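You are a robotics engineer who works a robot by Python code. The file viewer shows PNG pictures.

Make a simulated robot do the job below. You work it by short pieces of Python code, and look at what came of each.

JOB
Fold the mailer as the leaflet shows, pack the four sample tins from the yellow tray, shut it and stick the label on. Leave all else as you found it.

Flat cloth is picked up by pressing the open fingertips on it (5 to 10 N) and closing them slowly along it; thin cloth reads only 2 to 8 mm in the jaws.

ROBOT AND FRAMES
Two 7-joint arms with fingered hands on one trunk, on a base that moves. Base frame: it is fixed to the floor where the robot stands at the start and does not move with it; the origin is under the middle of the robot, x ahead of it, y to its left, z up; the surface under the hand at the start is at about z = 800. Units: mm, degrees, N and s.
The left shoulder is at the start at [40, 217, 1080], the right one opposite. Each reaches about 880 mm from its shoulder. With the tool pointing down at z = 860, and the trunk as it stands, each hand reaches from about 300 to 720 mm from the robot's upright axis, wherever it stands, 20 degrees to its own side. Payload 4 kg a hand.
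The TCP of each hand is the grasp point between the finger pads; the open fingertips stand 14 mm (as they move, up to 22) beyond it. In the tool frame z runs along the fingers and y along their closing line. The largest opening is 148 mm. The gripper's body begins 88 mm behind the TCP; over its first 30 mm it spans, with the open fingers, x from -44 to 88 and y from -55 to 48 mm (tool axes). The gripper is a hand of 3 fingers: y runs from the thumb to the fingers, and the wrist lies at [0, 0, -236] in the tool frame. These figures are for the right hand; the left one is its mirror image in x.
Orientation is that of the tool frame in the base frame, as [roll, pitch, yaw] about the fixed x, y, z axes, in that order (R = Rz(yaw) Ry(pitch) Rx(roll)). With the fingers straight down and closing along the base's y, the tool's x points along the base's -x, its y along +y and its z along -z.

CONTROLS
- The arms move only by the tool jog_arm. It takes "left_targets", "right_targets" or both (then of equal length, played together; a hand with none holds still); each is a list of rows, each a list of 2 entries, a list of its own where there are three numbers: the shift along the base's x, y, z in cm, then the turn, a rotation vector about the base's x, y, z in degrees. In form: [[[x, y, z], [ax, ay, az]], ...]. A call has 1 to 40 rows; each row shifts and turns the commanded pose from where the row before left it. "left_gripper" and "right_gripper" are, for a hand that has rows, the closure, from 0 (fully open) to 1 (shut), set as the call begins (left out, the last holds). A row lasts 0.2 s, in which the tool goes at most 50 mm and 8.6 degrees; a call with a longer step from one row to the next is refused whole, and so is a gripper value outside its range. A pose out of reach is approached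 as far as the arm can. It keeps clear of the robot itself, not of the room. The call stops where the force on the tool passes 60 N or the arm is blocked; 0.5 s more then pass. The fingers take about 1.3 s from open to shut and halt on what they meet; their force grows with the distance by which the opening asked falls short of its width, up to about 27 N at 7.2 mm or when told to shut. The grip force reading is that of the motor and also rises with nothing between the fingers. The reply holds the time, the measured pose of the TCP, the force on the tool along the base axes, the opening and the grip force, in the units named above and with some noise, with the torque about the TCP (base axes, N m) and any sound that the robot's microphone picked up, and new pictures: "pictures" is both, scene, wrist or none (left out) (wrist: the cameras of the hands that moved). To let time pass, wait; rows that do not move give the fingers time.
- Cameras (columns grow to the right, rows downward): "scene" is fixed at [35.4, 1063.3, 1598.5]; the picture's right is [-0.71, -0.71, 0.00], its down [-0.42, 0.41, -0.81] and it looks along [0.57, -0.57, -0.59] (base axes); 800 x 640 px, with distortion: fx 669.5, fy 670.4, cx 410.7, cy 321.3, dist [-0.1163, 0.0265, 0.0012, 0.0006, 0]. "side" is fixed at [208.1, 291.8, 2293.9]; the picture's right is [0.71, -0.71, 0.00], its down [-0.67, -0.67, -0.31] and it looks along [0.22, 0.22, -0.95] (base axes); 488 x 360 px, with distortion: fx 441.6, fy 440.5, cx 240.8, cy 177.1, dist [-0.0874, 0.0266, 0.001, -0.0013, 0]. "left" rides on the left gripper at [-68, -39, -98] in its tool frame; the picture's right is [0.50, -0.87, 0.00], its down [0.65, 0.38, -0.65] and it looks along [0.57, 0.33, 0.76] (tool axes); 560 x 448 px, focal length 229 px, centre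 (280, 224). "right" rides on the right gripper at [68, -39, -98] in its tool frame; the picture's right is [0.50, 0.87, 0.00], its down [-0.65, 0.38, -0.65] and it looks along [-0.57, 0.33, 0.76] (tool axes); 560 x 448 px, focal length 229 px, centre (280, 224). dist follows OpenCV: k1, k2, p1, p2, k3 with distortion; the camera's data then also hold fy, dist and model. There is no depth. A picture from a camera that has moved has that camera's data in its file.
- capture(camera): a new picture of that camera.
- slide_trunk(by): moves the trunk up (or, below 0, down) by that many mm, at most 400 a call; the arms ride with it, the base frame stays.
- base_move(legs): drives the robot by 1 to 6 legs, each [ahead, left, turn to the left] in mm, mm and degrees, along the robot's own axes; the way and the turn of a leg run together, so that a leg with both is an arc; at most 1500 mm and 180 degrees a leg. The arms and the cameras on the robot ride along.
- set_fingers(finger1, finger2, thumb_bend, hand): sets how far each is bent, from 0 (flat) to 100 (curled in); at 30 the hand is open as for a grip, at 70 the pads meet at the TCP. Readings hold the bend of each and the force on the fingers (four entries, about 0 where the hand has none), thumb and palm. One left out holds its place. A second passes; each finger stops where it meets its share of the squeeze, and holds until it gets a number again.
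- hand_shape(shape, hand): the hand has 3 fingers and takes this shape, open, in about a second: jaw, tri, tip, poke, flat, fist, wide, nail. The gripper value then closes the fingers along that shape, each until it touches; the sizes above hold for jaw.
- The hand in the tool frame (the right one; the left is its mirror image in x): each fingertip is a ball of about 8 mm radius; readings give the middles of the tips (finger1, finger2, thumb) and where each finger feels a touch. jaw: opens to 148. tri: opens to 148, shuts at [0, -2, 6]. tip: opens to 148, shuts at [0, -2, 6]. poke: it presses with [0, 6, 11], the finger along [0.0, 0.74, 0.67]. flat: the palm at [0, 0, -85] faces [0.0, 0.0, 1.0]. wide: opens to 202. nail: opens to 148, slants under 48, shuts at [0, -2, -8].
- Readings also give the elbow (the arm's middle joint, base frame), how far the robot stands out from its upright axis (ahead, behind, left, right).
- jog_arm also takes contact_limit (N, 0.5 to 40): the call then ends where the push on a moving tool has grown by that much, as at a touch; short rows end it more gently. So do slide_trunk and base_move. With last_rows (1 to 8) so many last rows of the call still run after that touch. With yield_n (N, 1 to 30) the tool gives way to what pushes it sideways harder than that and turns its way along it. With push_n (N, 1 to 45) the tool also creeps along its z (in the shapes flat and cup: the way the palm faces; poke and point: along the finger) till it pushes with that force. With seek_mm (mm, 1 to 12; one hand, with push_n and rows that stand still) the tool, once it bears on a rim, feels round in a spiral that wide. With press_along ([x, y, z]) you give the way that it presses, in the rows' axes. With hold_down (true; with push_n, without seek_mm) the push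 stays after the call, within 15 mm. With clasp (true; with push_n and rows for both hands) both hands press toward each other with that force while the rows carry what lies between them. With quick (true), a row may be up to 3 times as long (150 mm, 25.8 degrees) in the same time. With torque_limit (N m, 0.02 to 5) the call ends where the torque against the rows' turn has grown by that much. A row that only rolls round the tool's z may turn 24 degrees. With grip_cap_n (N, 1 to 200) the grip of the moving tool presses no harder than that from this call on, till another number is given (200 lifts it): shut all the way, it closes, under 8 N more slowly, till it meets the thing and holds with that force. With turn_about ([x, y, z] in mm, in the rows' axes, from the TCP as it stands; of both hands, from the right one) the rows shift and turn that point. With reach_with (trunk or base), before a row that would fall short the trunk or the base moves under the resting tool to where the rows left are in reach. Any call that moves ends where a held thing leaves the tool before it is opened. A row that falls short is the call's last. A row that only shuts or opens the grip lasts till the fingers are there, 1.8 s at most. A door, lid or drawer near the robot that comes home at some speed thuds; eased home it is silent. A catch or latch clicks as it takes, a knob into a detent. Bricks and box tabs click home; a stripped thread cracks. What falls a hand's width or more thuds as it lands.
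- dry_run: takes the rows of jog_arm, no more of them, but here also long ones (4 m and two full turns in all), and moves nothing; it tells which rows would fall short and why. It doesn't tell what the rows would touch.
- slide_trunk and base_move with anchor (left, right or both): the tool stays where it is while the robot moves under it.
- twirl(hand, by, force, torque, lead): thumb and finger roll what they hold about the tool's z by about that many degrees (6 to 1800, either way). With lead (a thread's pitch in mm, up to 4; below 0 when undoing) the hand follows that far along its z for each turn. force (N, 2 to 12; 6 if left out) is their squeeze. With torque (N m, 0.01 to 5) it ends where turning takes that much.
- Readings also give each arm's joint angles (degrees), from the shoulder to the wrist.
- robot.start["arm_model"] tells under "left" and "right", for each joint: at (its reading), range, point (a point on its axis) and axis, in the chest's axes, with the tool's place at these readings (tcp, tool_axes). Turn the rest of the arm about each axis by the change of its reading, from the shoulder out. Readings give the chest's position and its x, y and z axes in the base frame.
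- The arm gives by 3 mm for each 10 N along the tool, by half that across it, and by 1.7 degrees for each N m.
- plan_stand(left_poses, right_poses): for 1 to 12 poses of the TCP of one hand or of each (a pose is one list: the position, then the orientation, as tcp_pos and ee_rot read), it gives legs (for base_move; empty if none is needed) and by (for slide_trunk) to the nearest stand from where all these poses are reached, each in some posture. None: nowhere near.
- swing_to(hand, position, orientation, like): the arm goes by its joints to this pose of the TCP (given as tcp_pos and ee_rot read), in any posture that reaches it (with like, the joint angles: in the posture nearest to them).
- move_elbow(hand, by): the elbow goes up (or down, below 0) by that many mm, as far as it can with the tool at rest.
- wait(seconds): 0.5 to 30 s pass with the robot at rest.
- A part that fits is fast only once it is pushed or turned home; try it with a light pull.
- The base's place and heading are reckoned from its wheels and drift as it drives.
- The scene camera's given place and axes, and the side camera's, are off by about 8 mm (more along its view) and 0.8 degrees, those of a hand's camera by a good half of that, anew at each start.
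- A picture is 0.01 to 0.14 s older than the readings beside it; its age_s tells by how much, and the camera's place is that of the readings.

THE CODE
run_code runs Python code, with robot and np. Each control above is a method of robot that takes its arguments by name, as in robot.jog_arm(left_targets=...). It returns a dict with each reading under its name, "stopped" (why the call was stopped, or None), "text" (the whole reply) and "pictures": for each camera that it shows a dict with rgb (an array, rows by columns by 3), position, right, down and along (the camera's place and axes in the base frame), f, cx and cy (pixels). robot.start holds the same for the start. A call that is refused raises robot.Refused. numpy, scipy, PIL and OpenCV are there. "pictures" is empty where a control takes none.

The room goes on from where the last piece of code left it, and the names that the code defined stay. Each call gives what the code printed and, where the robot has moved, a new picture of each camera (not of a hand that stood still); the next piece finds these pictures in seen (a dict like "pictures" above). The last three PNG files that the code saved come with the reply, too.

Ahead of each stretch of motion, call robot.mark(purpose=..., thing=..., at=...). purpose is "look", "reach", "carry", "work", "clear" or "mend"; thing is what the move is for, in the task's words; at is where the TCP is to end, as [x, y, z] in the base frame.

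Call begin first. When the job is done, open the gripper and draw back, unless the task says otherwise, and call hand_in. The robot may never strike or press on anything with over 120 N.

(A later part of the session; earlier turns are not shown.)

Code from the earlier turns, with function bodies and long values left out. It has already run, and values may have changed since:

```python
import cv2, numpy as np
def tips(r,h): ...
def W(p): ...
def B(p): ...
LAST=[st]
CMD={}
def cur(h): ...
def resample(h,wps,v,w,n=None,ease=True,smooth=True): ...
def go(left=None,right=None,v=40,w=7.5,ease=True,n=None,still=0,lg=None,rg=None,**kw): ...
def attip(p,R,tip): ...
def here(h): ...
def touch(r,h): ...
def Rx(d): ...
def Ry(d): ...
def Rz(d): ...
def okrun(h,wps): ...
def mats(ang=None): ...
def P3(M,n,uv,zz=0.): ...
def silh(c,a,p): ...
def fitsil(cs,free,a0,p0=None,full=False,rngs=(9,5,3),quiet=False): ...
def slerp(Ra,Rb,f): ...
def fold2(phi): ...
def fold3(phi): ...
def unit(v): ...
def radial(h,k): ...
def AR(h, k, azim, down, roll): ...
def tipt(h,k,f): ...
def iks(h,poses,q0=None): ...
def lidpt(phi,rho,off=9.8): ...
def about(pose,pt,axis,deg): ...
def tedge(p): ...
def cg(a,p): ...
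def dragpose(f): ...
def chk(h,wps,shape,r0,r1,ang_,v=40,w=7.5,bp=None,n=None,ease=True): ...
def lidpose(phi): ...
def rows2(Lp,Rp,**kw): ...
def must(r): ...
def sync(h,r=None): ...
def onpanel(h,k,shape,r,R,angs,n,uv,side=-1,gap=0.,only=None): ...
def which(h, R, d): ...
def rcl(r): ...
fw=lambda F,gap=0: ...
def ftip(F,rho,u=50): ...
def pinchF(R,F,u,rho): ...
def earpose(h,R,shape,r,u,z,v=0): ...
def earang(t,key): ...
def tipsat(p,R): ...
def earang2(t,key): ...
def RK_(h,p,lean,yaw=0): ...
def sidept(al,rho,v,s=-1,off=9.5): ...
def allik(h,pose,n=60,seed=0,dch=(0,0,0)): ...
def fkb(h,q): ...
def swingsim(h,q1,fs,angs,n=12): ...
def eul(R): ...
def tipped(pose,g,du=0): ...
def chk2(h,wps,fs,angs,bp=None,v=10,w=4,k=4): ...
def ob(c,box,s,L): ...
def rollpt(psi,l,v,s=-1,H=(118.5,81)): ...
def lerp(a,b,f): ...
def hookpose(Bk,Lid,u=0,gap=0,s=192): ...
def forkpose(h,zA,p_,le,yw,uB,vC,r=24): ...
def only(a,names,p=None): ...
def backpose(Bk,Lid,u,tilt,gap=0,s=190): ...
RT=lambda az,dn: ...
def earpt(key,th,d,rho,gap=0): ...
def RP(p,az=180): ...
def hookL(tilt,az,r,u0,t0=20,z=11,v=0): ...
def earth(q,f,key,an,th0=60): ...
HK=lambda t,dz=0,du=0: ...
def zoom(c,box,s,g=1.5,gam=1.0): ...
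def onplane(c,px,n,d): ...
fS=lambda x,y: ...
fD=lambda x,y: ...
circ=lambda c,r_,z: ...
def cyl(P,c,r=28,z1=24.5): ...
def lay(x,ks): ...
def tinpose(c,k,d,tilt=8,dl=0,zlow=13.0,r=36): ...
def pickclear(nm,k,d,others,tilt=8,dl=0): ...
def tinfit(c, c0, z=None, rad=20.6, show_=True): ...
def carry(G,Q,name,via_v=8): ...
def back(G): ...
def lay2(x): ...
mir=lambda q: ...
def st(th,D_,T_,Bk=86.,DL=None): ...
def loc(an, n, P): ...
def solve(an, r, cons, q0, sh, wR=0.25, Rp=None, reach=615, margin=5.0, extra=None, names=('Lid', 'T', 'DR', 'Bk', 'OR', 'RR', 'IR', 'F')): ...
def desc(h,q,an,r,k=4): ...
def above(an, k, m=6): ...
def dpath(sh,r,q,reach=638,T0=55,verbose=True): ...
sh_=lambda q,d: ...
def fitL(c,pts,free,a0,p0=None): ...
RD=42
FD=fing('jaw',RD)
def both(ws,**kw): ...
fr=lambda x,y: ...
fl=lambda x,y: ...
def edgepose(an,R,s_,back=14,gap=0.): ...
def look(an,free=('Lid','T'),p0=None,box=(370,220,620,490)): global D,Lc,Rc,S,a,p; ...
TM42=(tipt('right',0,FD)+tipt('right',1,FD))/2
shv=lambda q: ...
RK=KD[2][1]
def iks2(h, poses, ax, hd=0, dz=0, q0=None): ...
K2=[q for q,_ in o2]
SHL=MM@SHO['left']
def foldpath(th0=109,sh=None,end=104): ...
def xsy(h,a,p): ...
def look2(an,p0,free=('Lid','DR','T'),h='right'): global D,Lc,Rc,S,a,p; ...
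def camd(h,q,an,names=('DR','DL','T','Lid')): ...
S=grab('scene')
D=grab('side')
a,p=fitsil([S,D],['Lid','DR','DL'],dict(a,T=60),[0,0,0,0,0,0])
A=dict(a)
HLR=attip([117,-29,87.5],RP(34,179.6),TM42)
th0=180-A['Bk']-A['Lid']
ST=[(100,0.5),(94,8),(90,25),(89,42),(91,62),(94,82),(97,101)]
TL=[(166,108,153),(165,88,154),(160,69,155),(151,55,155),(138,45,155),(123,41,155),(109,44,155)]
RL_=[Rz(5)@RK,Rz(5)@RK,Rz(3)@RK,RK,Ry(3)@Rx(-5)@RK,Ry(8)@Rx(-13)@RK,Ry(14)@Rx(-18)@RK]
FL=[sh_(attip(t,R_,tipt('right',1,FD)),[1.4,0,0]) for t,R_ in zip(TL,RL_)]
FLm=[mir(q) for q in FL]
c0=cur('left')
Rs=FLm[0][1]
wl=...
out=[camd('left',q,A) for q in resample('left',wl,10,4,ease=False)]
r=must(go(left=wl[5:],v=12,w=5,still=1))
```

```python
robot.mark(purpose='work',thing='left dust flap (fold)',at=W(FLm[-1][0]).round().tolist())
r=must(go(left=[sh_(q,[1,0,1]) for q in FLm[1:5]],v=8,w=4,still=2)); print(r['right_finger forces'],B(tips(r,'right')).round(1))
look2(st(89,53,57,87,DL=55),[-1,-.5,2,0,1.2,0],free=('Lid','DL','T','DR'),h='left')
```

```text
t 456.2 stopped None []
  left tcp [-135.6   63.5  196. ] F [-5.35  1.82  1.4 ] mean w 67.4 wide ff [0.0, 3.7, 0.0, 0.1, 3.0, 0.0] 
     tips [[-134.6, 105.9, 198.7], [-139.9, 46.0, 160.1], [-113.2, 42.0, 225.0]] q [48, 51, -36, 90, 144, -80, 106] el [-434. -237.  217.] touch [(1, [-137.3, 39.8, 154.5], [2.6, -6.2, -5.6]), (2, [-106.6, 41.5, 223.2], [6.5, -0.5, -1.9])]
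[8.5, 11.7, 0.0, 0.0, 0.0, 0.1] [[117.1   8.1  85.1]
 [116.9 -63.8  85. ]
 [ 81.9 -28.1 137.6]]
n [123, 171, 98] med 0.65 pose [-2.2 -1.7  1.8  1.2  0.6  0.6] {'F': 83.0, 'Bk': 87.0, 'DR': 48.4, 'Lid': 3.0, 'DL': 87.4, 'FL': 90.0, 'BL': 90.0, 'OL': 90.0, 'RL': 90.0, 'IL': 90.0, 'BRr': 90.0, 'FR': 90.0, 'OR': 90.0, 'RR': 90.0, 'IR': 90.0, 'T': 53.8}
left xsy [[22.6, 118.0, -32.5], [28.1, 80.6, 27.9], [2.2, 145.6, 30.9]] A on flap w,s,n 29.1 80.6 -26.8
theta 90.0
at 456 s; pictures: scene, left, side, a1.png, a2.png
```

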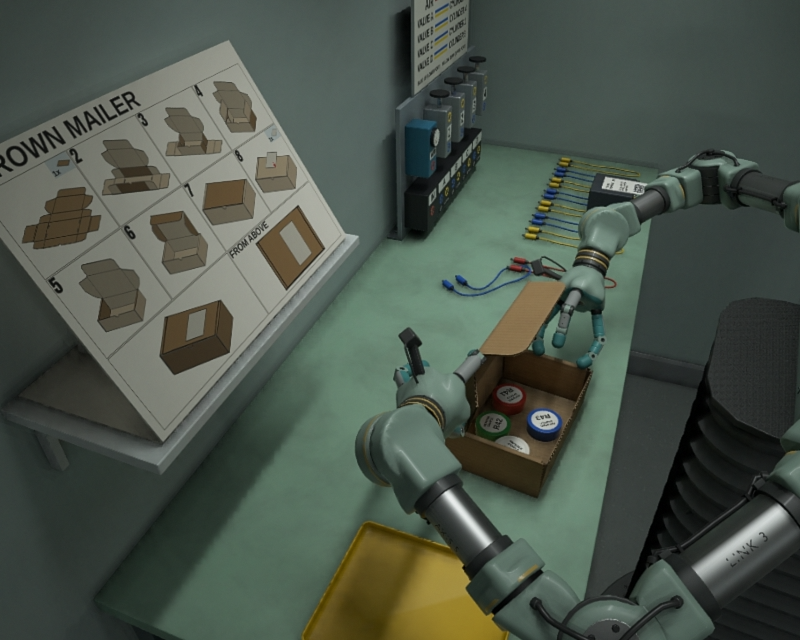

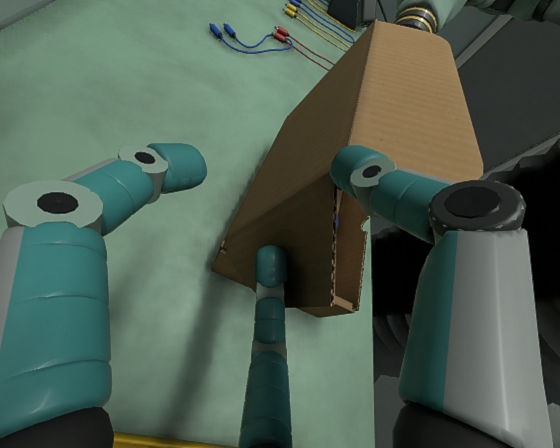

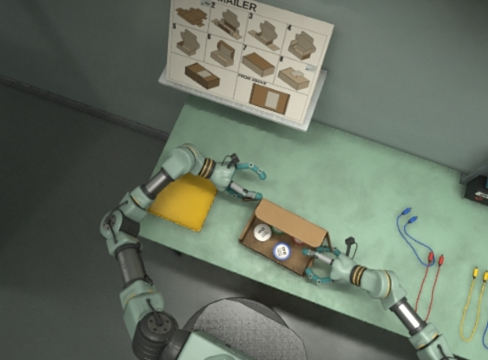

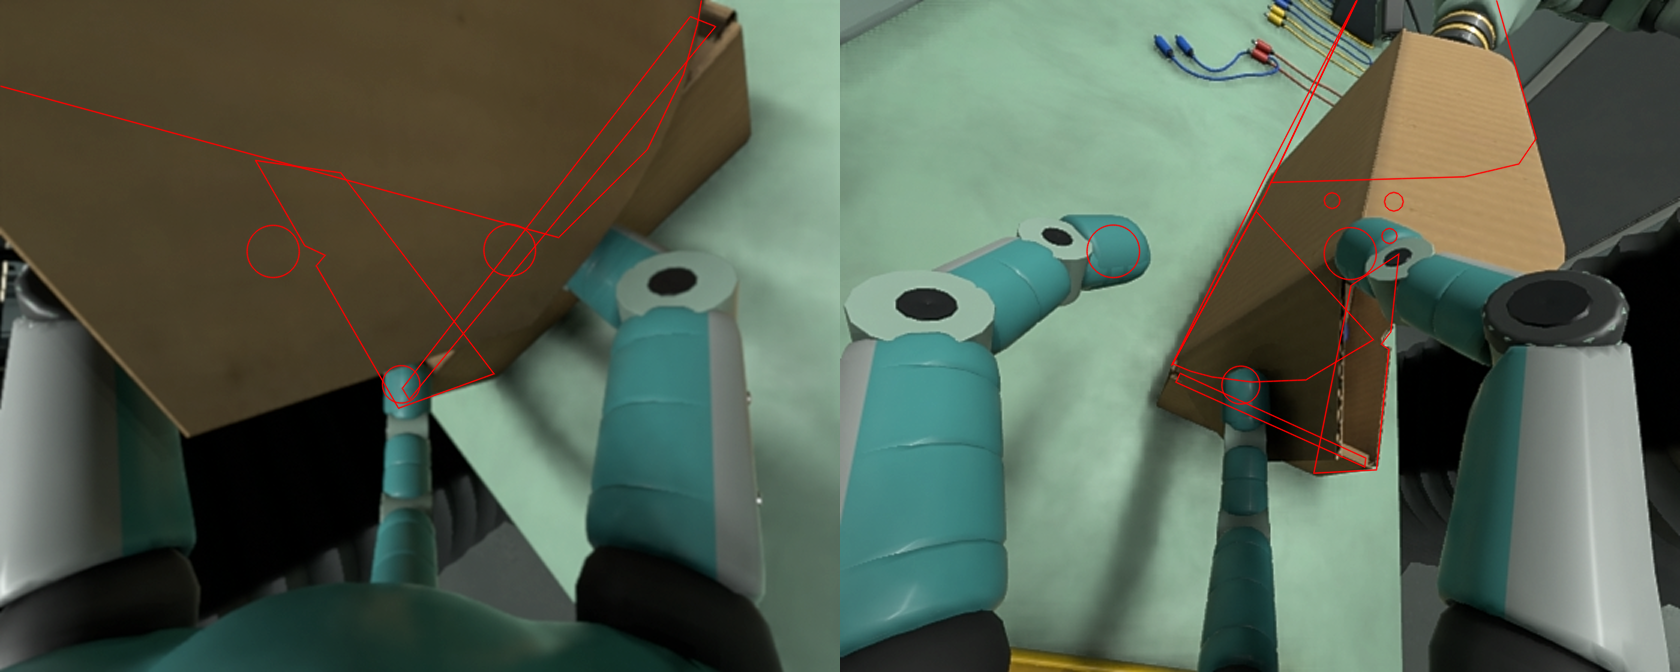

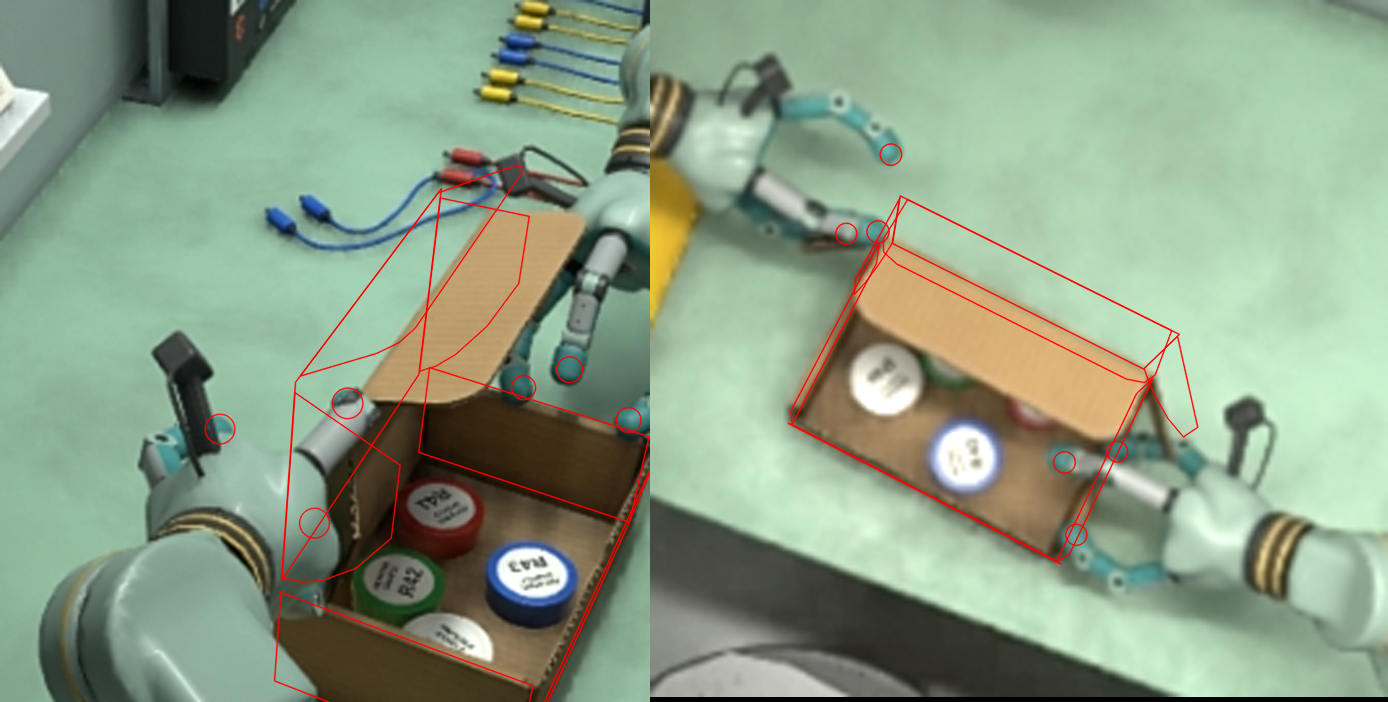

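```python
look2(st(69,53,58,88,DL=28),[-1,-.5,1,0,0.5,0],free=('Lid','DL','T','DR'),h='left')
print(touch(LAST[0],'right'))
print(desc('right',cur('right'),a,RD,14)[-340:])
```

```text
n [160, 232, 160] med 0.55 pose [-1.9 -1.4  2.8  2.4  0.6  0.1] {'F': 83.0, 'Bk': 88.0, 'DR': 55.2, 'Lid': 13.2, 'DL': 34.9, 'FL': 90.0, 'BL': 90.0, 'OL': 90.0, 'RL': 90.0, 'IL': 90.0, 'BRr': 90.0, 'FR': 90.0, 'OR': 90.0, 'RR': 90.0, 'IR': 90.0, 'T': 57.9}
left xsy [[24.0, 105.1, -58.1], [28.9, 81.8, 9.0], [3.0, 145.8, -2.4]] A on flap w,s,n 28.9 81.8 -9.2
theta 78.8
[(0, [115.2, 9.6, 76.7], [-1.9, 1.5, -8.4]), (1, [113.8, -66.4, 76.3], [-3.0, -2.7, -8.6])]
 [-0.83  0.01 -0.56] xsy [[7, 13, 67], [6, 27, 139], [-29, 71, 93]] reach 421 [('f0tip/RR', -9.5), ('f1tip/RR', -9.0), ('f1tip/FR', -7.6), ('f0tip/OR', -7.1), ('f1tip/OR', -6.8), ('f1tip/IR', -6.6), ('f0tip/IR', -6.4), ('f1d/OR', 0.3), ('f1d/RR', 0.3), ('f0d/OR', 0.9), ('f0d/RR', 0.9), ('f0tip/BRr', 3.7), ('f1d/FR', 4.2), ('f1m/OR', 6.1)]
at 456 s; pictures: a1.png, a2.png
```

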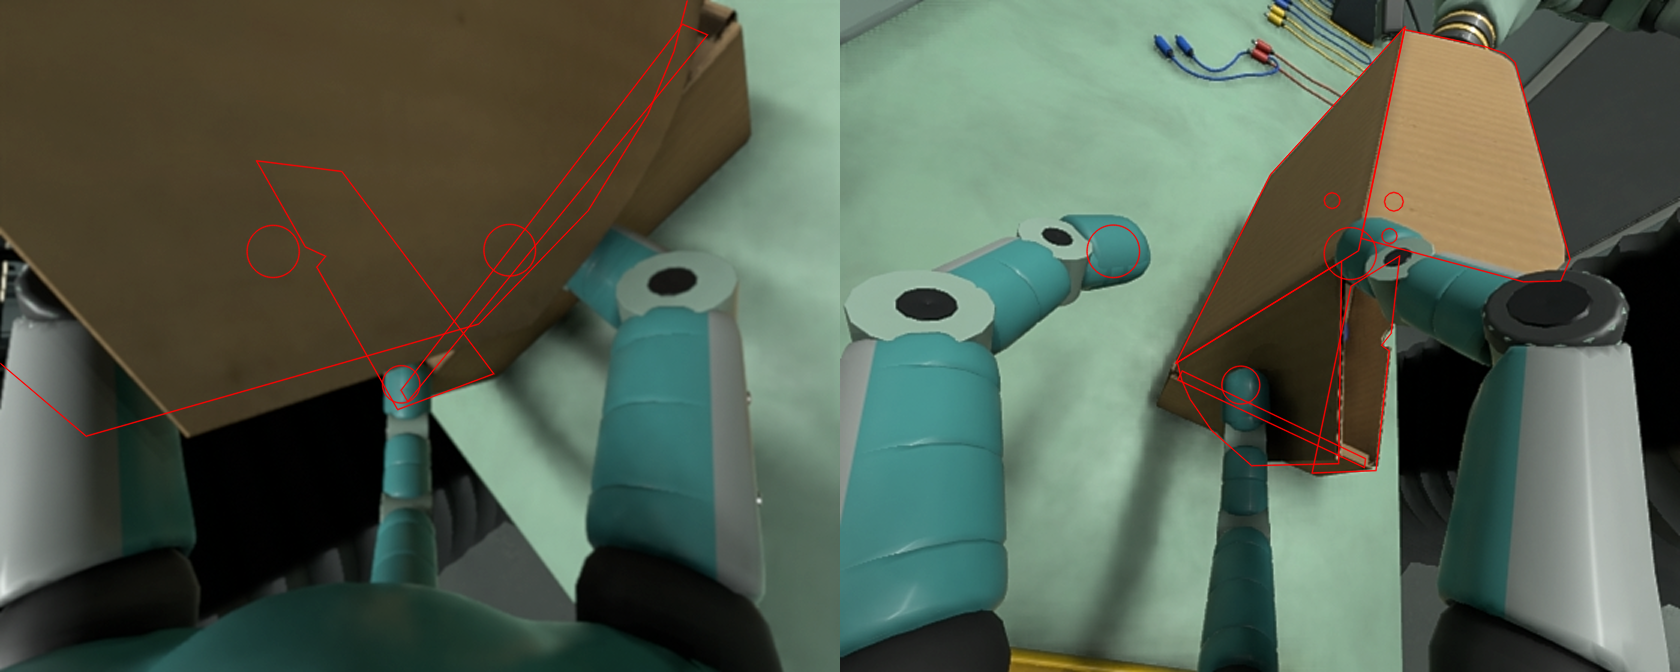

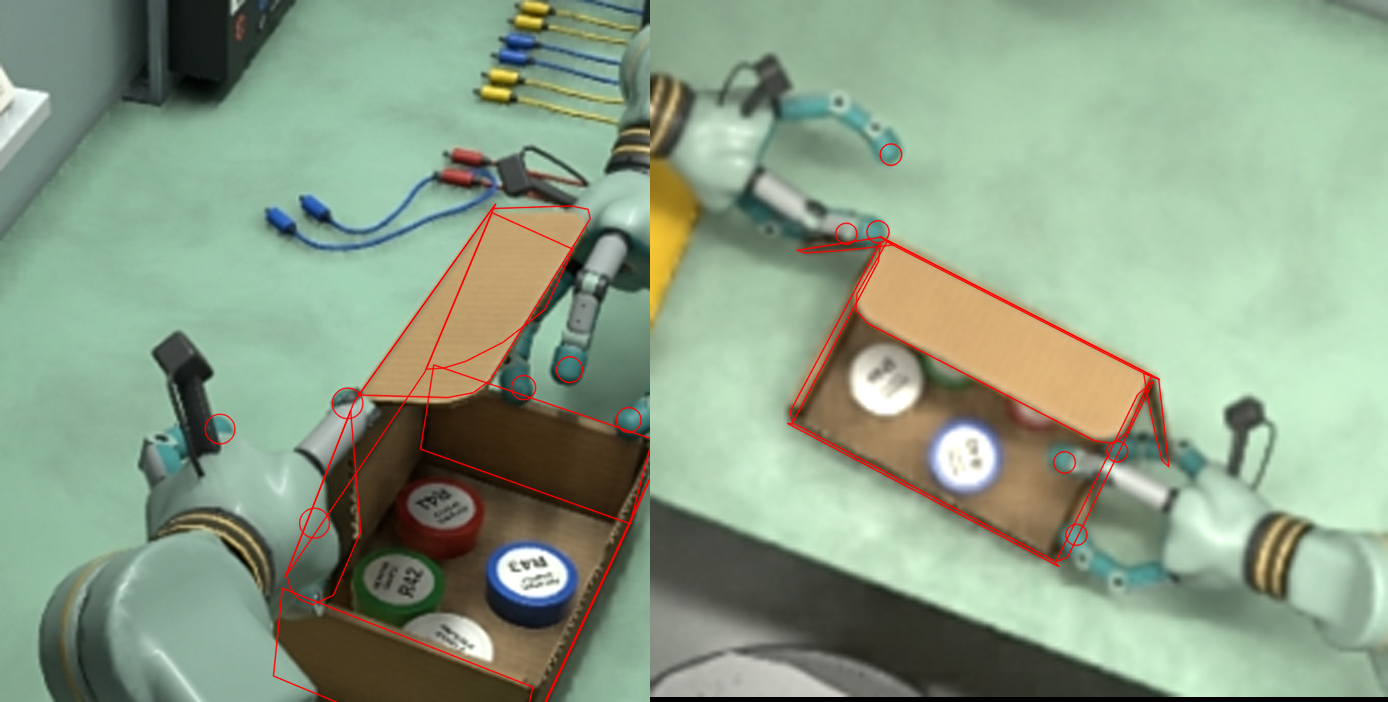

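```python
qc=mir(cur('left')); print(desc('right',qc,st(76.5,35,58,88),RD,4))
q=(qc[0]+[20,-14,0],Ry(10)@Rx(8)@qc[1]); G=[]
for th,D_,w_,s_ in ((77,33,53,76),(78,50,52,74),(80,70,50,74),(83,88,48,74),(86,103,47,74)):
    an=st(th,D_,58,88); Rp=Ry(12+0.08*(D_-33))@Rx(6-0.1*(D_-33))@qc[1]
    q=solve(an,RD,[(1,'DR',(110+w_,150.5+s_),-1,(1,.5),-1.0)],q,SHL,wR=0.15,Rp=Rp,reach=630,margin=11); G.append((sh_(q,[1.4,-1,0]),an))
    print(th,D_,desc('right',q,an,RD,4),(q[0]+q[1]@tipt('right',1,FD)).round())
GL=[mir(q) for q,_ in G]; print(okrun('left',GL))
for x in iks('left',GL): print(x)
```

```text
tcp [133.  63. 194.] ax [-0.92  0.16 -0.36] xsy [[22, 111, -54], [28, 86, 14], [1, 152, 2]] reach 465 [('f1tip/DR', -5.6), ('f2tip/Lid', -3.7), ('f2tip/T', -2.2), ('f1d/DR', -1.6)]
77 33 tcp [163.  55. 184.] ax [-0.97  0.19 -0.15] xsy [[53, 109, -43], [49, 76, 21], [37, 147, 16]] reach 473 [('f1tip/DR', -1.0), ('f1d/DR', 2.3), ('f1m/DR', 5.9), ('f2tip/DR', 11.5)] [160.  41. 144.]
78 50 tcp [156.  45. 180.] ax [-0.98  0.18 -0.1 ] xsy [[46, 106, -31], [40, 74, 34], [32, 146, 28]] reach 470 [('f1tip/DR', -1.0), ('f1d/DR', 5.6), ('f1m/DR', 9.3), ('f2tip/DR', 10.9)] [151.  30. 141.]
80 70 tcp [142.  38. 180.] ax [-0.98  0.17 -0.08] xsy [[32, 107, -20], [26, 74, 44], [18, 146, 39]] reach 465 [('f1tip/DR', -1.0), ('f1d/DR', 9.5), ('f2tip/DR', 10.9), ('f1m/DR', 13.8)] [136.  23. 141.]
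83 88 tcp [127.  40. 181.] ax [-0.98  0.16 -0.08] xsy [[17, 107, -16], [11, 74, 48], [4, 146, 44]] reach 465 [('f1tip/DR', -1.0), ('f2tip/DR', 11.0), ('f1d/DR', 12.0), ('f0tip/Lid', 13.6)] [121.  22. 143.]
86 103 tcp [119.  46. 182.] ax [-0.97  0.23 -0.01] xsy [[12, 104, -17], [-2, 74, 48], [-2, 146, 40]] reach 461 [('f1tip/DR', -0.9), ('f0tip/Lid', 10.9), ('f0tip/DR', 10.9), ('f2tip/DR', 11.0)] [109.  26. 146.]
OK
([36, 50, -27, 85, 156, -81, 89], 0, [-429, -266, 180])
([33, 49, -26, 86, 158, -81, 88], 0, [-427, -273, 171])
([32, 48, -26, 88, 157, -78, 89], 0, [-425, -275, 166])
([33, 48, -28, 89, 156, -77, 91], 0, [-420, -270, 165])
([30, 47, -27, 91, 155, -69, 93], 0, [-416, -278, 153])
at 456 s; pictures: scene, side
```

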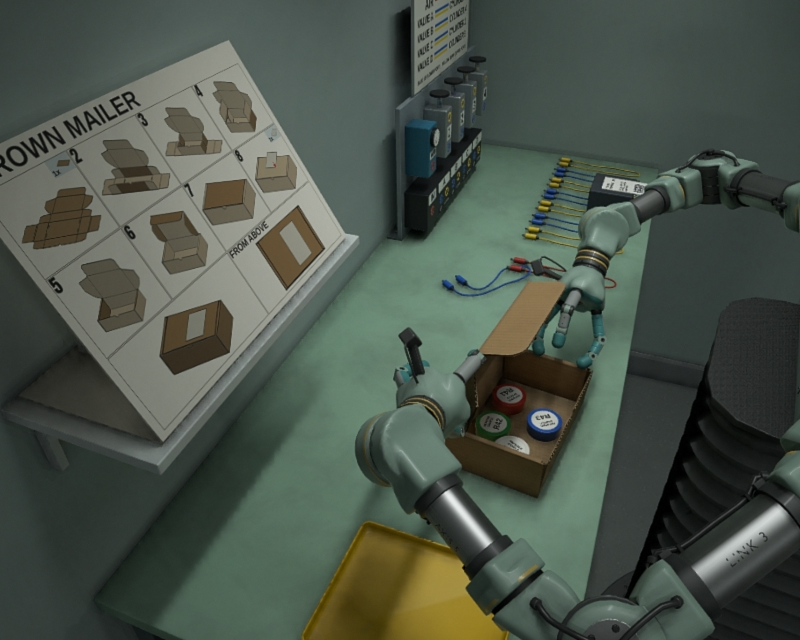

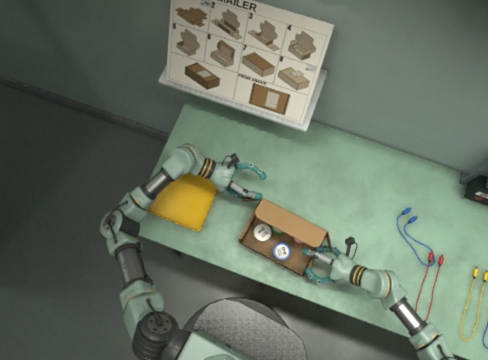

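```python
robot.mark(purpose='mend',thing='left dust flap (fingertip back out to its edge)',at=W(GL[0][0]).round().tolist())
r=must(go(left=[GL[0]],v=8,w=4))
robot.mark(purpose='work',thing='left dust flap (fold)',at=W(GL[-1][0]).round().tolist())
r=must(go(left=[GL[1]],v=6,w=4,still=2)); print(r['right_finger forces'])
look2(st(79,53,58,88,DL=48),[-1.5,-1,1,0.5,0.6,0],free=('Lid','DL','T','DR'),h='left')
```

```text
t 457.9 stopped None []
  left tcp [-164.9   54.5  183. ] F [0.08 1.23 0.7 ]  w 68.7 wide ff [0.1, 0.9, 0.0, 0.0, 0.0, 0.1] 
     tips [[-165.5, 96.5, 190.1], [-162.2, 39.7, 142.1], [-148.7, 30.2, 213.9]] q [35, 50, -26, 86, 156, -81, 89] el [-434. -264.  180.] touch [(1, [-169.8, 27.9, 133.5], [-7.6, -11.8, -8.6])]
t 459.5 stopped None []
  left tcp [-159.3   43.5  179.7] F [-2.    2.01  0.1 ] mean w 68.0 wide ff [0.0, 2.8, 0.0, 0.0, 0.0, 0.0] 
     tips [[-160.0, 85.6, 185.8], [-154.1, 29.1, 140.1], [-144.6, 19.8, 211.8]] q [32, 49, -23, 87, 156, -81, 90] el [-426. -277.  166.] touch [(1, [-146.2, 24.9, 138.9], [8.0, -4.3, -1.2])]
[8.4, 12.4, 0.0, 0.0, 0.0, 0.0]
n [173, 230, 132] med 0.64 pose [-1.6 -1.3  1.4  2.7 -0.4  0.1] {'F': 83.0, 'Bk': 88.0, 'DR': 58.9, 'Lid': 15.4, 'DL': 89.4, 'FL': 90.0, 'BL': 90.0, 'OL': 90.0, 'RL': 90.0, 'IL': 90.0, 'BRr': 90.0, 'FR': 90.0, 'OR': 90.0, 'RR': 90.0, 'IR': 90.0, 'T': 56.5}
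left xsy [[46.1, 99.2, -40.8], [40.8, 71.0, 25.8], [30.8, 142.1, 15.0]] A on flap w,s,n 26.3 71.0 -40.5
theta 76.6
at 460 s; pictures: scene, left, side, a1.png, a2.png
```

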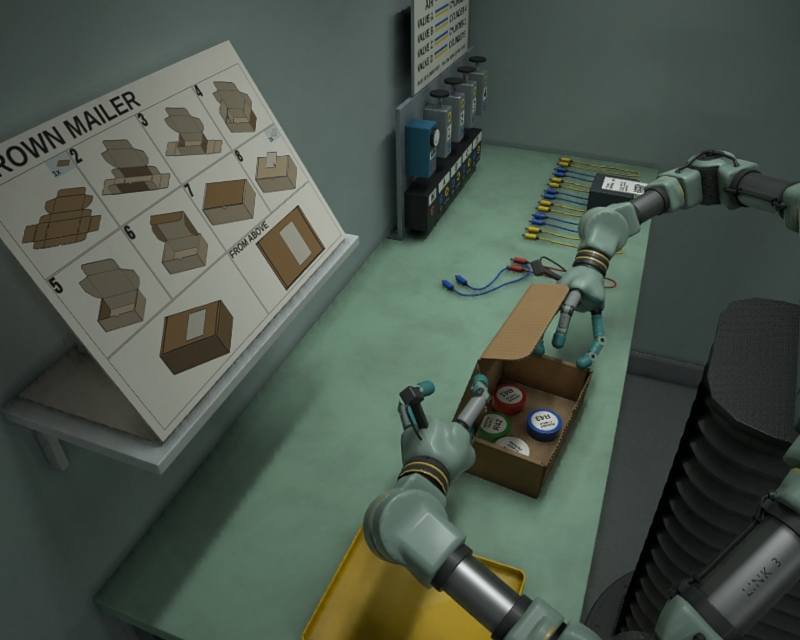

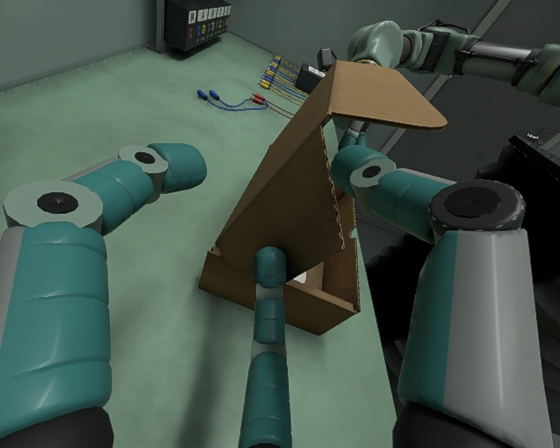

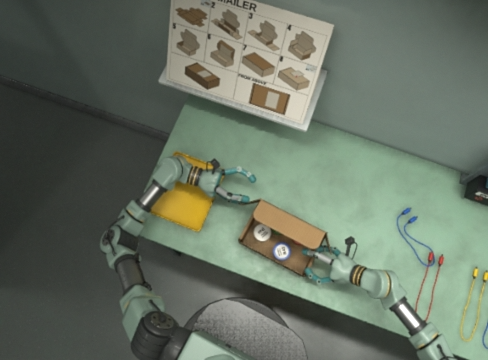

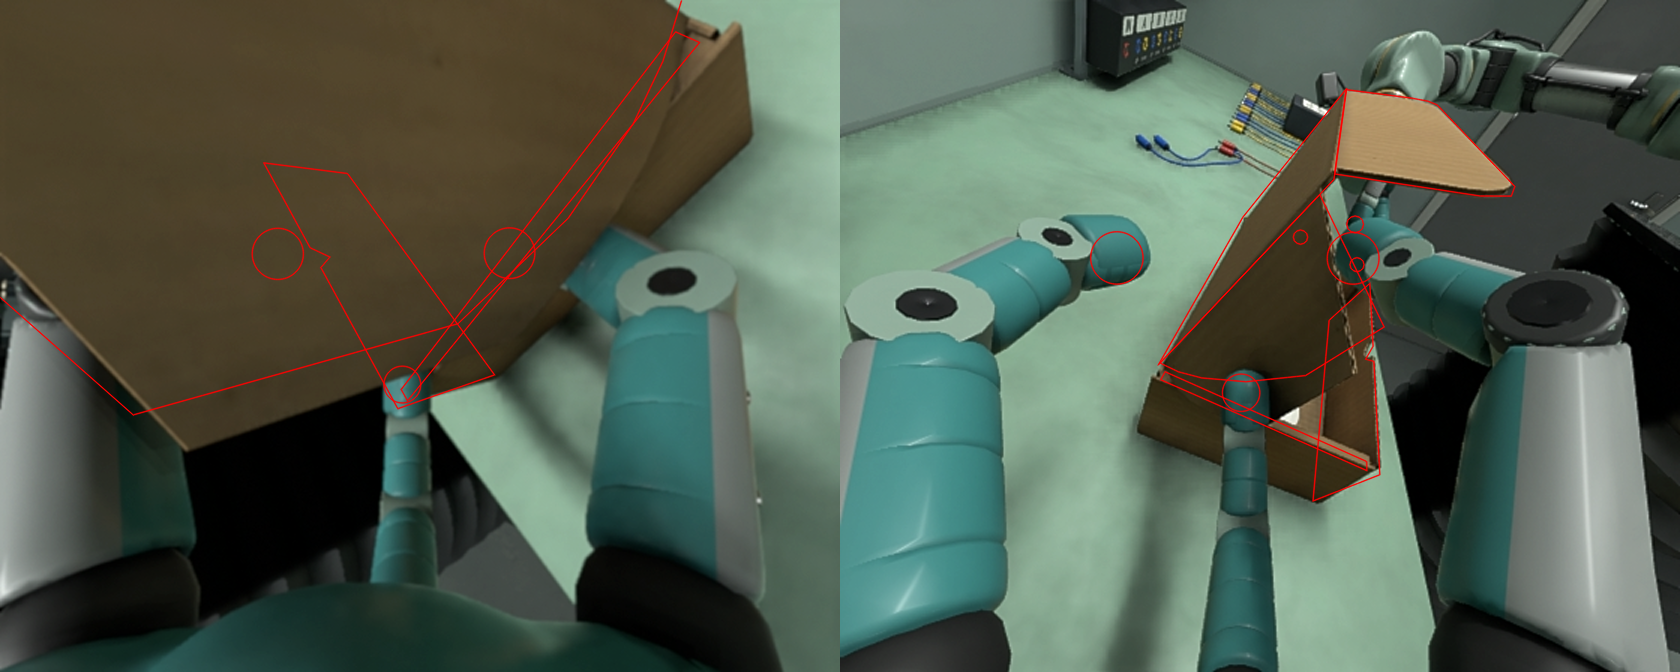

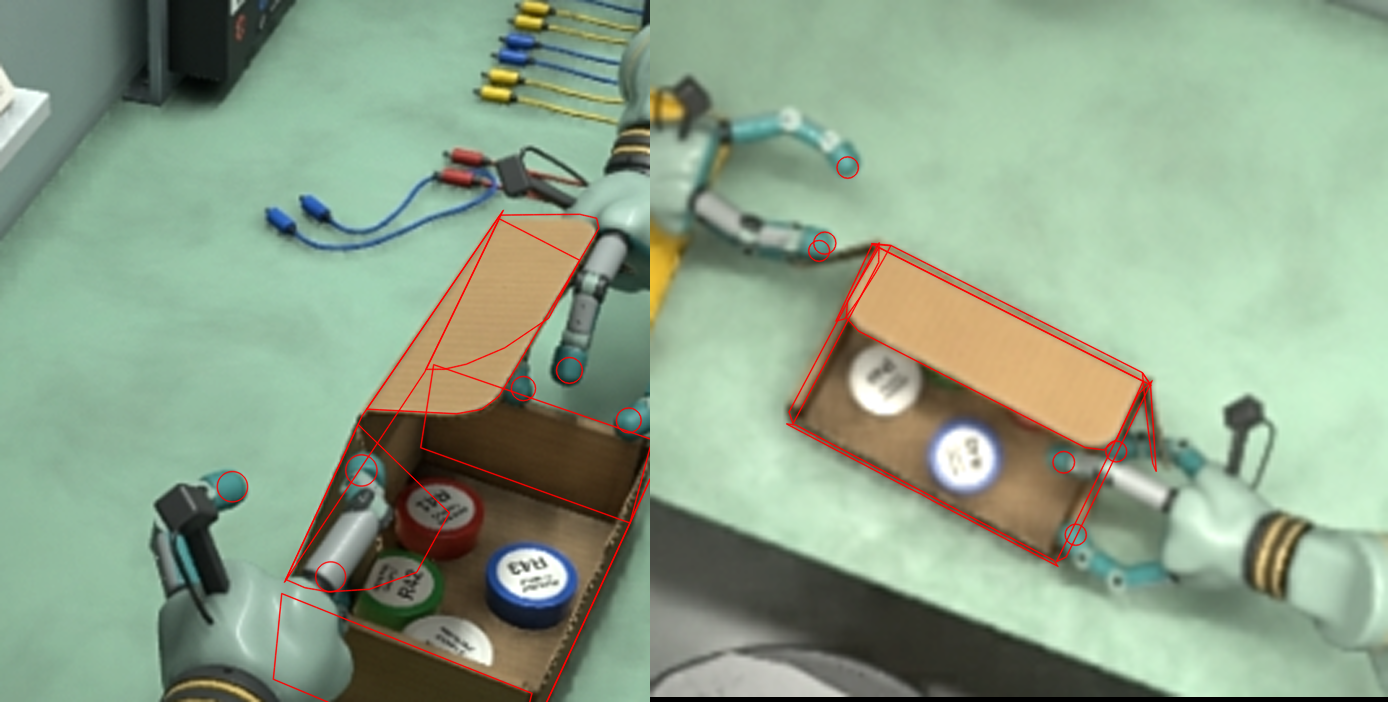

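```python
GL2=[sh_(GL[2],[1,-3,-1]),sh_(GL[3],[2,-5,-3]),sh_(GL[4],[3,-7,-6])]
for q,(th,d) in zip(GL2,((76,70),(78,88),(80,103))): print(desc('left',q,st(th,55,57,89,DL=d),RD,4))
r=must(go(left=GL2,v=6,w=4,still=2)); print(r['right_finger forces'])
look2(st(80,55,57,89,DL=98),[-1.5,-1,2,0.5,1.2,0],free=('Lid','DL','T','DR'),h='left')
```

```text
tcp [-142.   34.  179.] ax [ 0.98  0.17 -0.08] xsy [[32, 105, -25], [26, 77, 41], [19, 148, 31]] reach 504 [('f1tip/DL', 0.3), ('f1d/DL', 10.7), ('f2tip/DL', 11.3), ('f1m/DL', 14.9)]
tcp [-126.   34.  178.] ax [ 0.98  0.16 -0.08] xsy [[16, 104, -20], [10, 76, 46], [3, 147, 36]] reach 499 [('f1tip/DL', -1.5), ('f2tip/DL', 9.6), ('f2tip/T', 11.2), ('f1d/DL', 11.4)]
tcp [-118.   38.  176.] ax [ 0.97  0.23 -0.01] xsy [[11, 97, -20], [-3, 74, 47], [-4, 145, 33]] reach 492 [('f1tip/DL', -2.6), ('f2tip/DL', 6.4), ('f2tip/T', 9.4), ('f1d/DL', 11.0)]
t 462.1 stopped None []
  left tcp [-119.    37.9  175.8] F [-2.44  0.23  0.65] mean w 67.9 wide ff [0.0, 1.7, 0.0, 0.0, 0.0, 0.0] 
     tips [[-122.3, 80.4, 175.4], [-108.8, 17.9, 140.8], [-107.4, 20.0, 212.6]] q [28, 46, -24, 93, 153, -69, 94] el [-411. -288.  141.] touch [(1, [-100.6, 21.7, 139.3], [8.2, 3.8, -1.5])]
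[8.9, 11.4, 0.0, 0.0, 0.0, 0.1]
n [170, 202, 175] med 0.54 pose [-1.3 -1.4  0.5  0.8 -0.3  0.2] {'F': 83.0, 'Bk': 89.0, 'DR': 56.9, 'Lid': 9.0, 'DL': 103.7, 'FL': 90.0, 'BL': 90.0, 'OL': 90.0, 'RL': 90.0, 'IL': 90.0, 'BRr': 90.0, 'FR': 90.0, 'OR': 90.0, 'RR': 90.0, 'IR': 90.0, 'T': 54.3}
left xsy [[9.2, 97.2, -20.5], [-3.8, 72.5, 46.3], [-5.6, 142.8, 33.3]] A on flap w,s,n 45.8 72.5 -7.3
theta 82.0
at 462 s; pictures: scene, left, side, a1.png, a2.png
```

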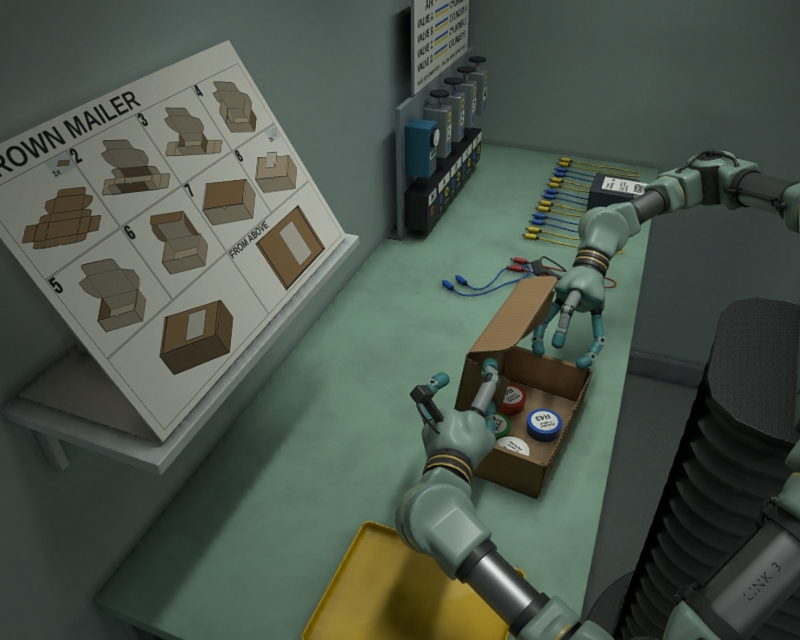

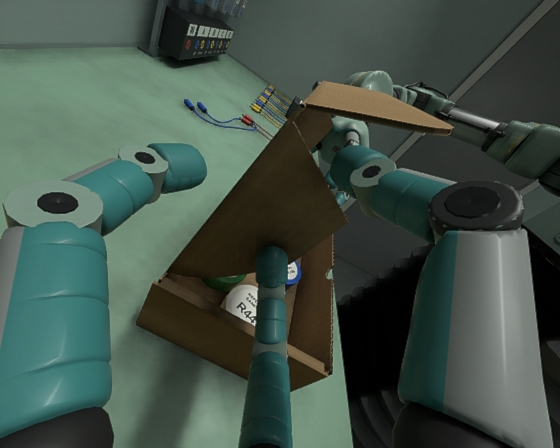

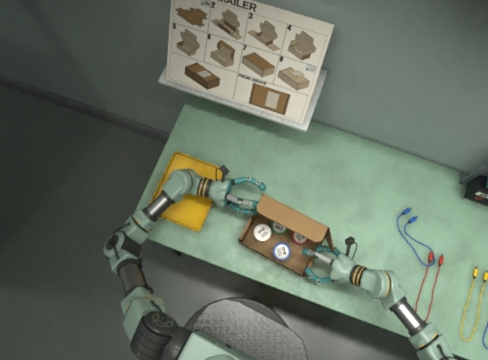

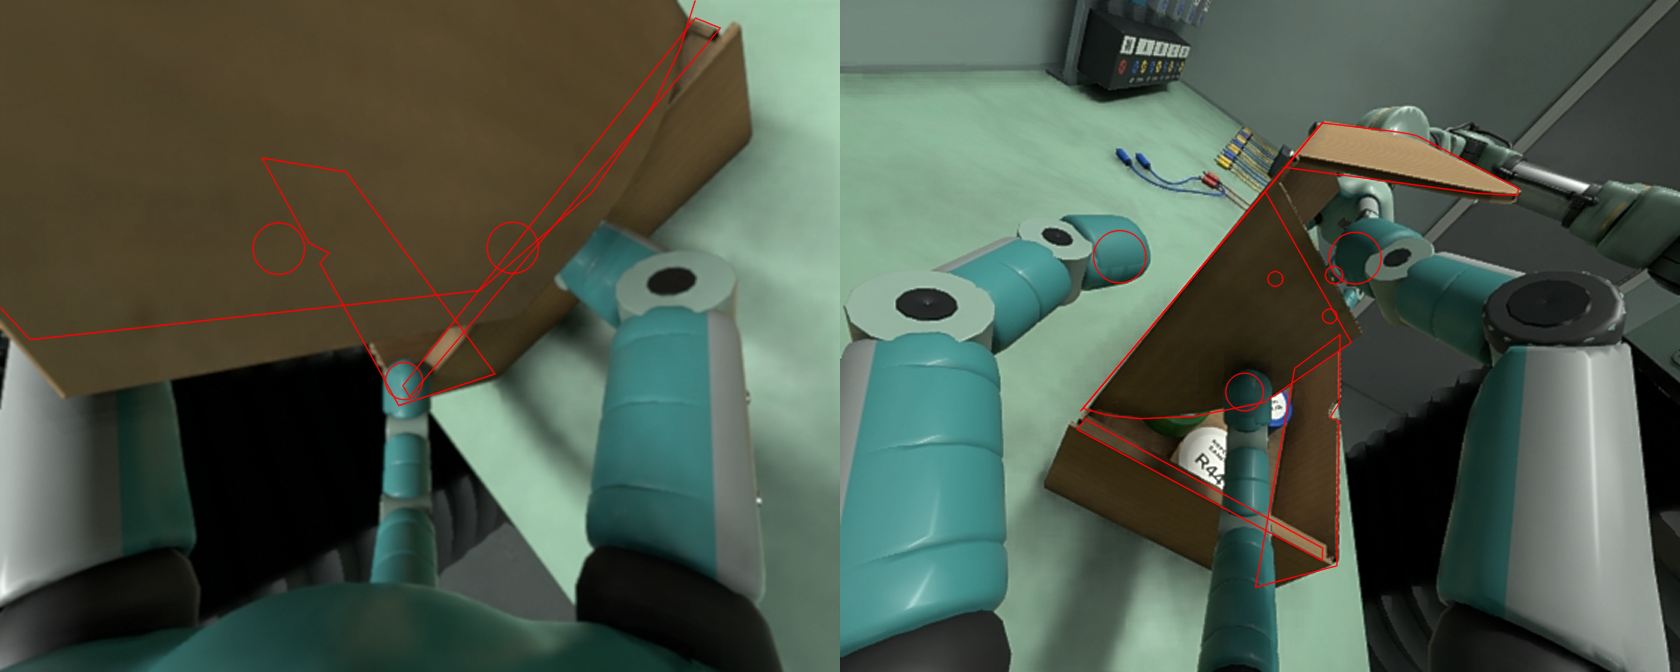

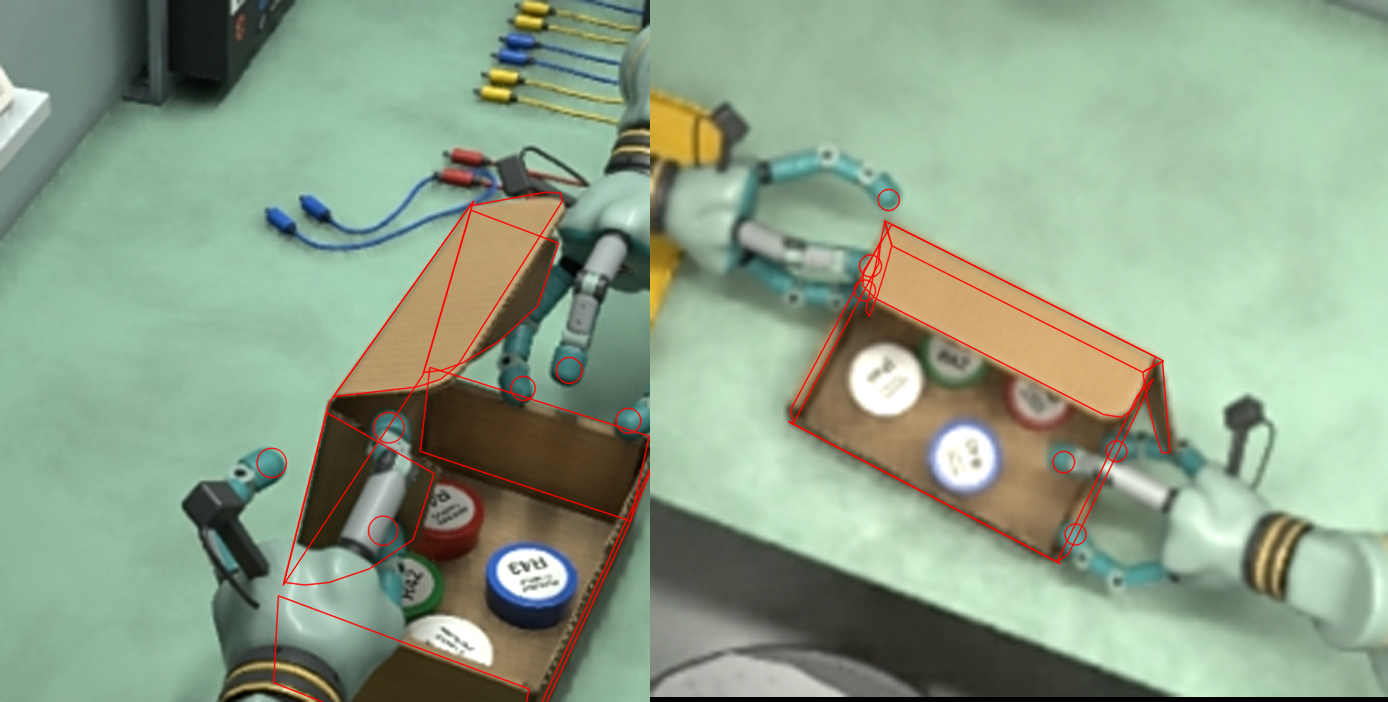

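```python
SHM=np.array([200,-427,364.])
def cpath(th0=82,T0=55,D0=55,Bk=89,verbose=True,q=None):
    out=[]; q=q or K2[5]; r=RD
    keys=[]
    for th,T_,D_,t_ in ((th0-1,T0+2,95,45),(72,T0+13,96,47),(63,T0+27,96,49),(55,94,95,51)):
        an=st(th,D_,T_,Bk)
        q=solve(an,r,[(1,'DR',(110+47,150.5+100),-1,(.7,.03),0),(0,'Lid',(90,150.5+122),-1,(.25,.05),0),(2,'T',(88,297+t_),-1,(.4,.4),0)],q,SHM,wR=0.02,reach=625,margin=3); keys.append((q,an))
    q2=keys[0][0]; pre=[]
    for D_,gap,du,wt in ((78,0,0,50),(D0+6,0,0,52),(D0,6,0,52)):
        an=st(th0,D_,T0,Bk); M=mats(an); tA=loc(keys[0][1],'DR',(keys[0][0][0]+keys[0][0][1]@tipt('right',1,FD))[None])[0]
        qq=attip(P3(M,'DR',(tA[0]+(95-D_)*.06,tA[1]+2),-10-gap)[0],Rz(-(95-D_)*.28)@q2[1],tipt('right',1,FD))
        qq=solve(an,r,[(1,'DR',(tA[0]+(95-D_)*.06,tA[1]+1),-1,(1,.6),gap)],qq,SHM,wR=0.25,reach=625,margin=5,extra=above(an,2,4)); pre.insert(0,(qq,an))
    out=pre+keys
    for th,T_,t_ in ((43,95,52),(32,95,52),(22.5,95,49)):
        an=st(th,89,T_,Bk-1); q=(about(q,[0,79,74],[1,0,0],180-out[-1][1]['Bk']-out[-1][1]['Lid']-th))
        q=solve(an,r,[(0,'Lid',(91,150.5+117),-1,(.5,.1),0),(2,'T',(87,297+t_),-1,(.4,.6),0)],q,SHM,wR=0.03,reach=625,margin=3,extra=lambda p,R,T:[max(0,136-T[1,0])]); out.append((q,an))
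    if verbose:
        for q,an in out:
            T=q[0]+np.array([tipt('right',k,FD) for k in range(3)])@q[1].T; d=loc(an,'DR',T[1:2])[0]; t=loc(an,'T',T[2:])[0]
            print(round(180-an['Bk']-an['Lid']),an['DR'],an['T'],'w',round(d[0]-110),'t',round(t[1]-297),round(t[2]),desc('right',q,an,r,5))
    return out
CP=cpath()
for h in('left','right'):
    s=[(mir(q) if h=='left' else q) for q,_ in CP]; print(h,okrun(h,s))
    for x in iks(h,s): print('  ',x)
```

```text
82 55 55 w 52 t 30 -21 tcp [141.  56. 216.] ax [-0.91 -0.31 -0.29] xsy [[15, 124, -33], [43, 116, 33], [18, 180, 12]] reach 565 [('f1tip/DR', 6.1), ('f1d/DR', 18.3), ('f2tip/T', 21.5), ('f1m/DR', 23.3), ('f0tip/Lid', 26.9)]
82 61 55 w 51 t 36 -16 tcp [131.  49. 215.] ax [-0.9  -0.33 -0.29] xsy [[4, 124, -26], [34, 116, 40], [8, 181, 20]] reach 562 [('f1tip/DR', 0.0), ('f2tip/T', 11.8), ('f1d/DR', 13.2), ('f0tip/Lid', 16.1), ('f0tip/DR', 16.1)]
82 78 55 w 50 t 42 -14 tcp [118.  42. 214.] ax [-0.89 -0.4  -0.23] xsy [[-12, 125, -17], [20, 117, 47], [-2, 182, 26]] reach 571 [('f1tip/DR', 0.1), ('f2tip/T', 4.7), ('f0tip/Lid', 7.3), ('f0tip/DR', 11.1), ('f1d/DR', 14.6)]
81 95 57 w 49 t 46 -10 tcp [ 99.  35. 211.] ax [-0.83 -0.48 -0.29] xsy [[-34, 123, -10], [6, 115, 50], [-21, 180, 33]] reach 579 [('f2tip/T', 0.0), ('f1tip/DR', 0.1), ('f0tip/Lid', 0.2), ('f2d/T', 10.4), ('f0d/Lid', 12.1)]
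72 96 68 w 49 t 49 -10 tcp [100.  12. 198.] ax [-0.86 -0.33 -0.4 ] xsy [[-32, 125, -10], [5, 107, 50], [-21, 174, 42]] reach 521 [('f2tip/T', 0.0), ('f1tip/DR', 0.1), ('f0tip/Lid', 0.2), ('f2d/T', 10.1), ('f0d/Lid', 11.5)]
63 96 82 w 48 t 52 -10 tcp [102.  -6. 178.] ax [-0.89 -0.12 -0.45] xsy [[-26, 123, -10], [5, 96, 49], [-21, 164, 50]] reach 456 [('f2tip/T', 0.0), ('f1tip/DR', 0.1), ('f0tip/Lid', 0.2), ('f2d/T', 10.0), ('f0d/Lid', 10.1)]
55 95 94 w 48 t 53 -10 tcp [103. -16. 158.] ax [-0.9   0.04 -0.44] xsy [[-22, 118, -10], [6, 86, 48], [-22, 153, 53]] reach 414 [('f0tip/Lid', 0.1), ('f2tip/T', 0.1), ('f1tip/DR', 0.1), ('f0d/Lid', 9.0), ('f2d/T', 10.1)]
43 89 95 w 45 t 52 -10 tcp [109. -32. 141.] ax [-0.67  0.25 -0.69] xsy [[-19, 116, -10], [25, 99, 45], [-23, 152, 53]] reach 338 [('f0tip/Lid', 0.1), ('f2tip/T', 0.1), ('f0d/Lid', 10.2), ('f0tip/DR', 11.5), ('f2d/T', 13.1)]
32 89 95 w 45 t 52 -10 tcp [109. -43. 119.] ax [-0.67  0.38 -0.63] xsy [[-19, 116, -10], [25, 99, 45], [-23, 152, 53]] reach 307 [('f0tip/Lid', 0.1), ('f2tip/T', 0.1), ('f0d/Lid', 10.3), ('f1tip/OR', 11.2), ('f1tip/RR', 11.2)]
22 89 95 w 46 t 49 -10 tcp [109. -47.  98.] ax [-0.67  0.44 -0.6 ] xsy [[-19, 112, -10], [25, 98, 46], [-23, 152, 50]] reach 302 [('f0tip/Lid', 0.1), ('f2tip/T', 0.1), ('f2tip/F', 4.2), ('f1tip/OR', 5.9), ('f1tip/RR', 6.7)]
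left row 1, 2, 3, 4, 5 (row 1: joint 5 at its end (1 is at the shoulder); short by 11.0 mm and 9.0 
   ([52, 28, -11, 65, 161, -141, 149], 41, [-326, -160, 184])
   ([51, 27, -11, 68, 161, -141, 150], 43, [-322, -161, 178])
   ([49, 25, -9, 68, 161, -141, 151], 57, [-308, -163, 165])
   ([51, 24, -15, 70, 161, -142, 149], 62, [-304, -155, 173])
   ([52, 36, -30, 80, 161, -123, 122], 14, [-361, -176, 197])
   ([40, 37, -17, 94, 148, -117, 110], 0, [-370, -219, 154])
   ([30, 34, -6, 104, 137, -112, 100], 0, [-360, -257, 113])
   ([28, 38, -10, 124, 118, -113, 112], 0, [-380, -270, 121])
   ([17, 32, 0, 131, 108, -111, 100], 0, [-351, -316, 74])
   ([10, 26, 4, 132, 103, -110, 90], 0, [-322, -346, 47])
right OK
   ([75, 37, -76, 69, -58, 94, -129], 0, [470, -127, 289])
   ([75, 36, -76, 69, -59, 94, -129], 0, [466, -124, 288])
   ([74, 33, -76, 66, -58, 99, -134], 0, [449, -116, 280])
   ([77, 29, -79, 63, -62, 104, -137], 0, [424, -101, 292])
   ([74, 38, -75, 83, -64, 84, -134], 0, [473, -130, 283])
   ([68, 46, -72, 101, -69, 62, -130], 0, [515, -168, 269])
   ([63, 50, -73, 112, -77, 47, -127], 0, [537, -194, 257])
   ([78, 50, -87, 129, -123, 52, -85], 0, [535, -175, 309])
   ([71, 52, -88, 135, -148, 52, -76], 0, [541, -189, 280])
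   ([64, 52, -88, 137, -161, 52, -74], 0, [542, -200, 256])
at 462 s; pictures: scene, side
```

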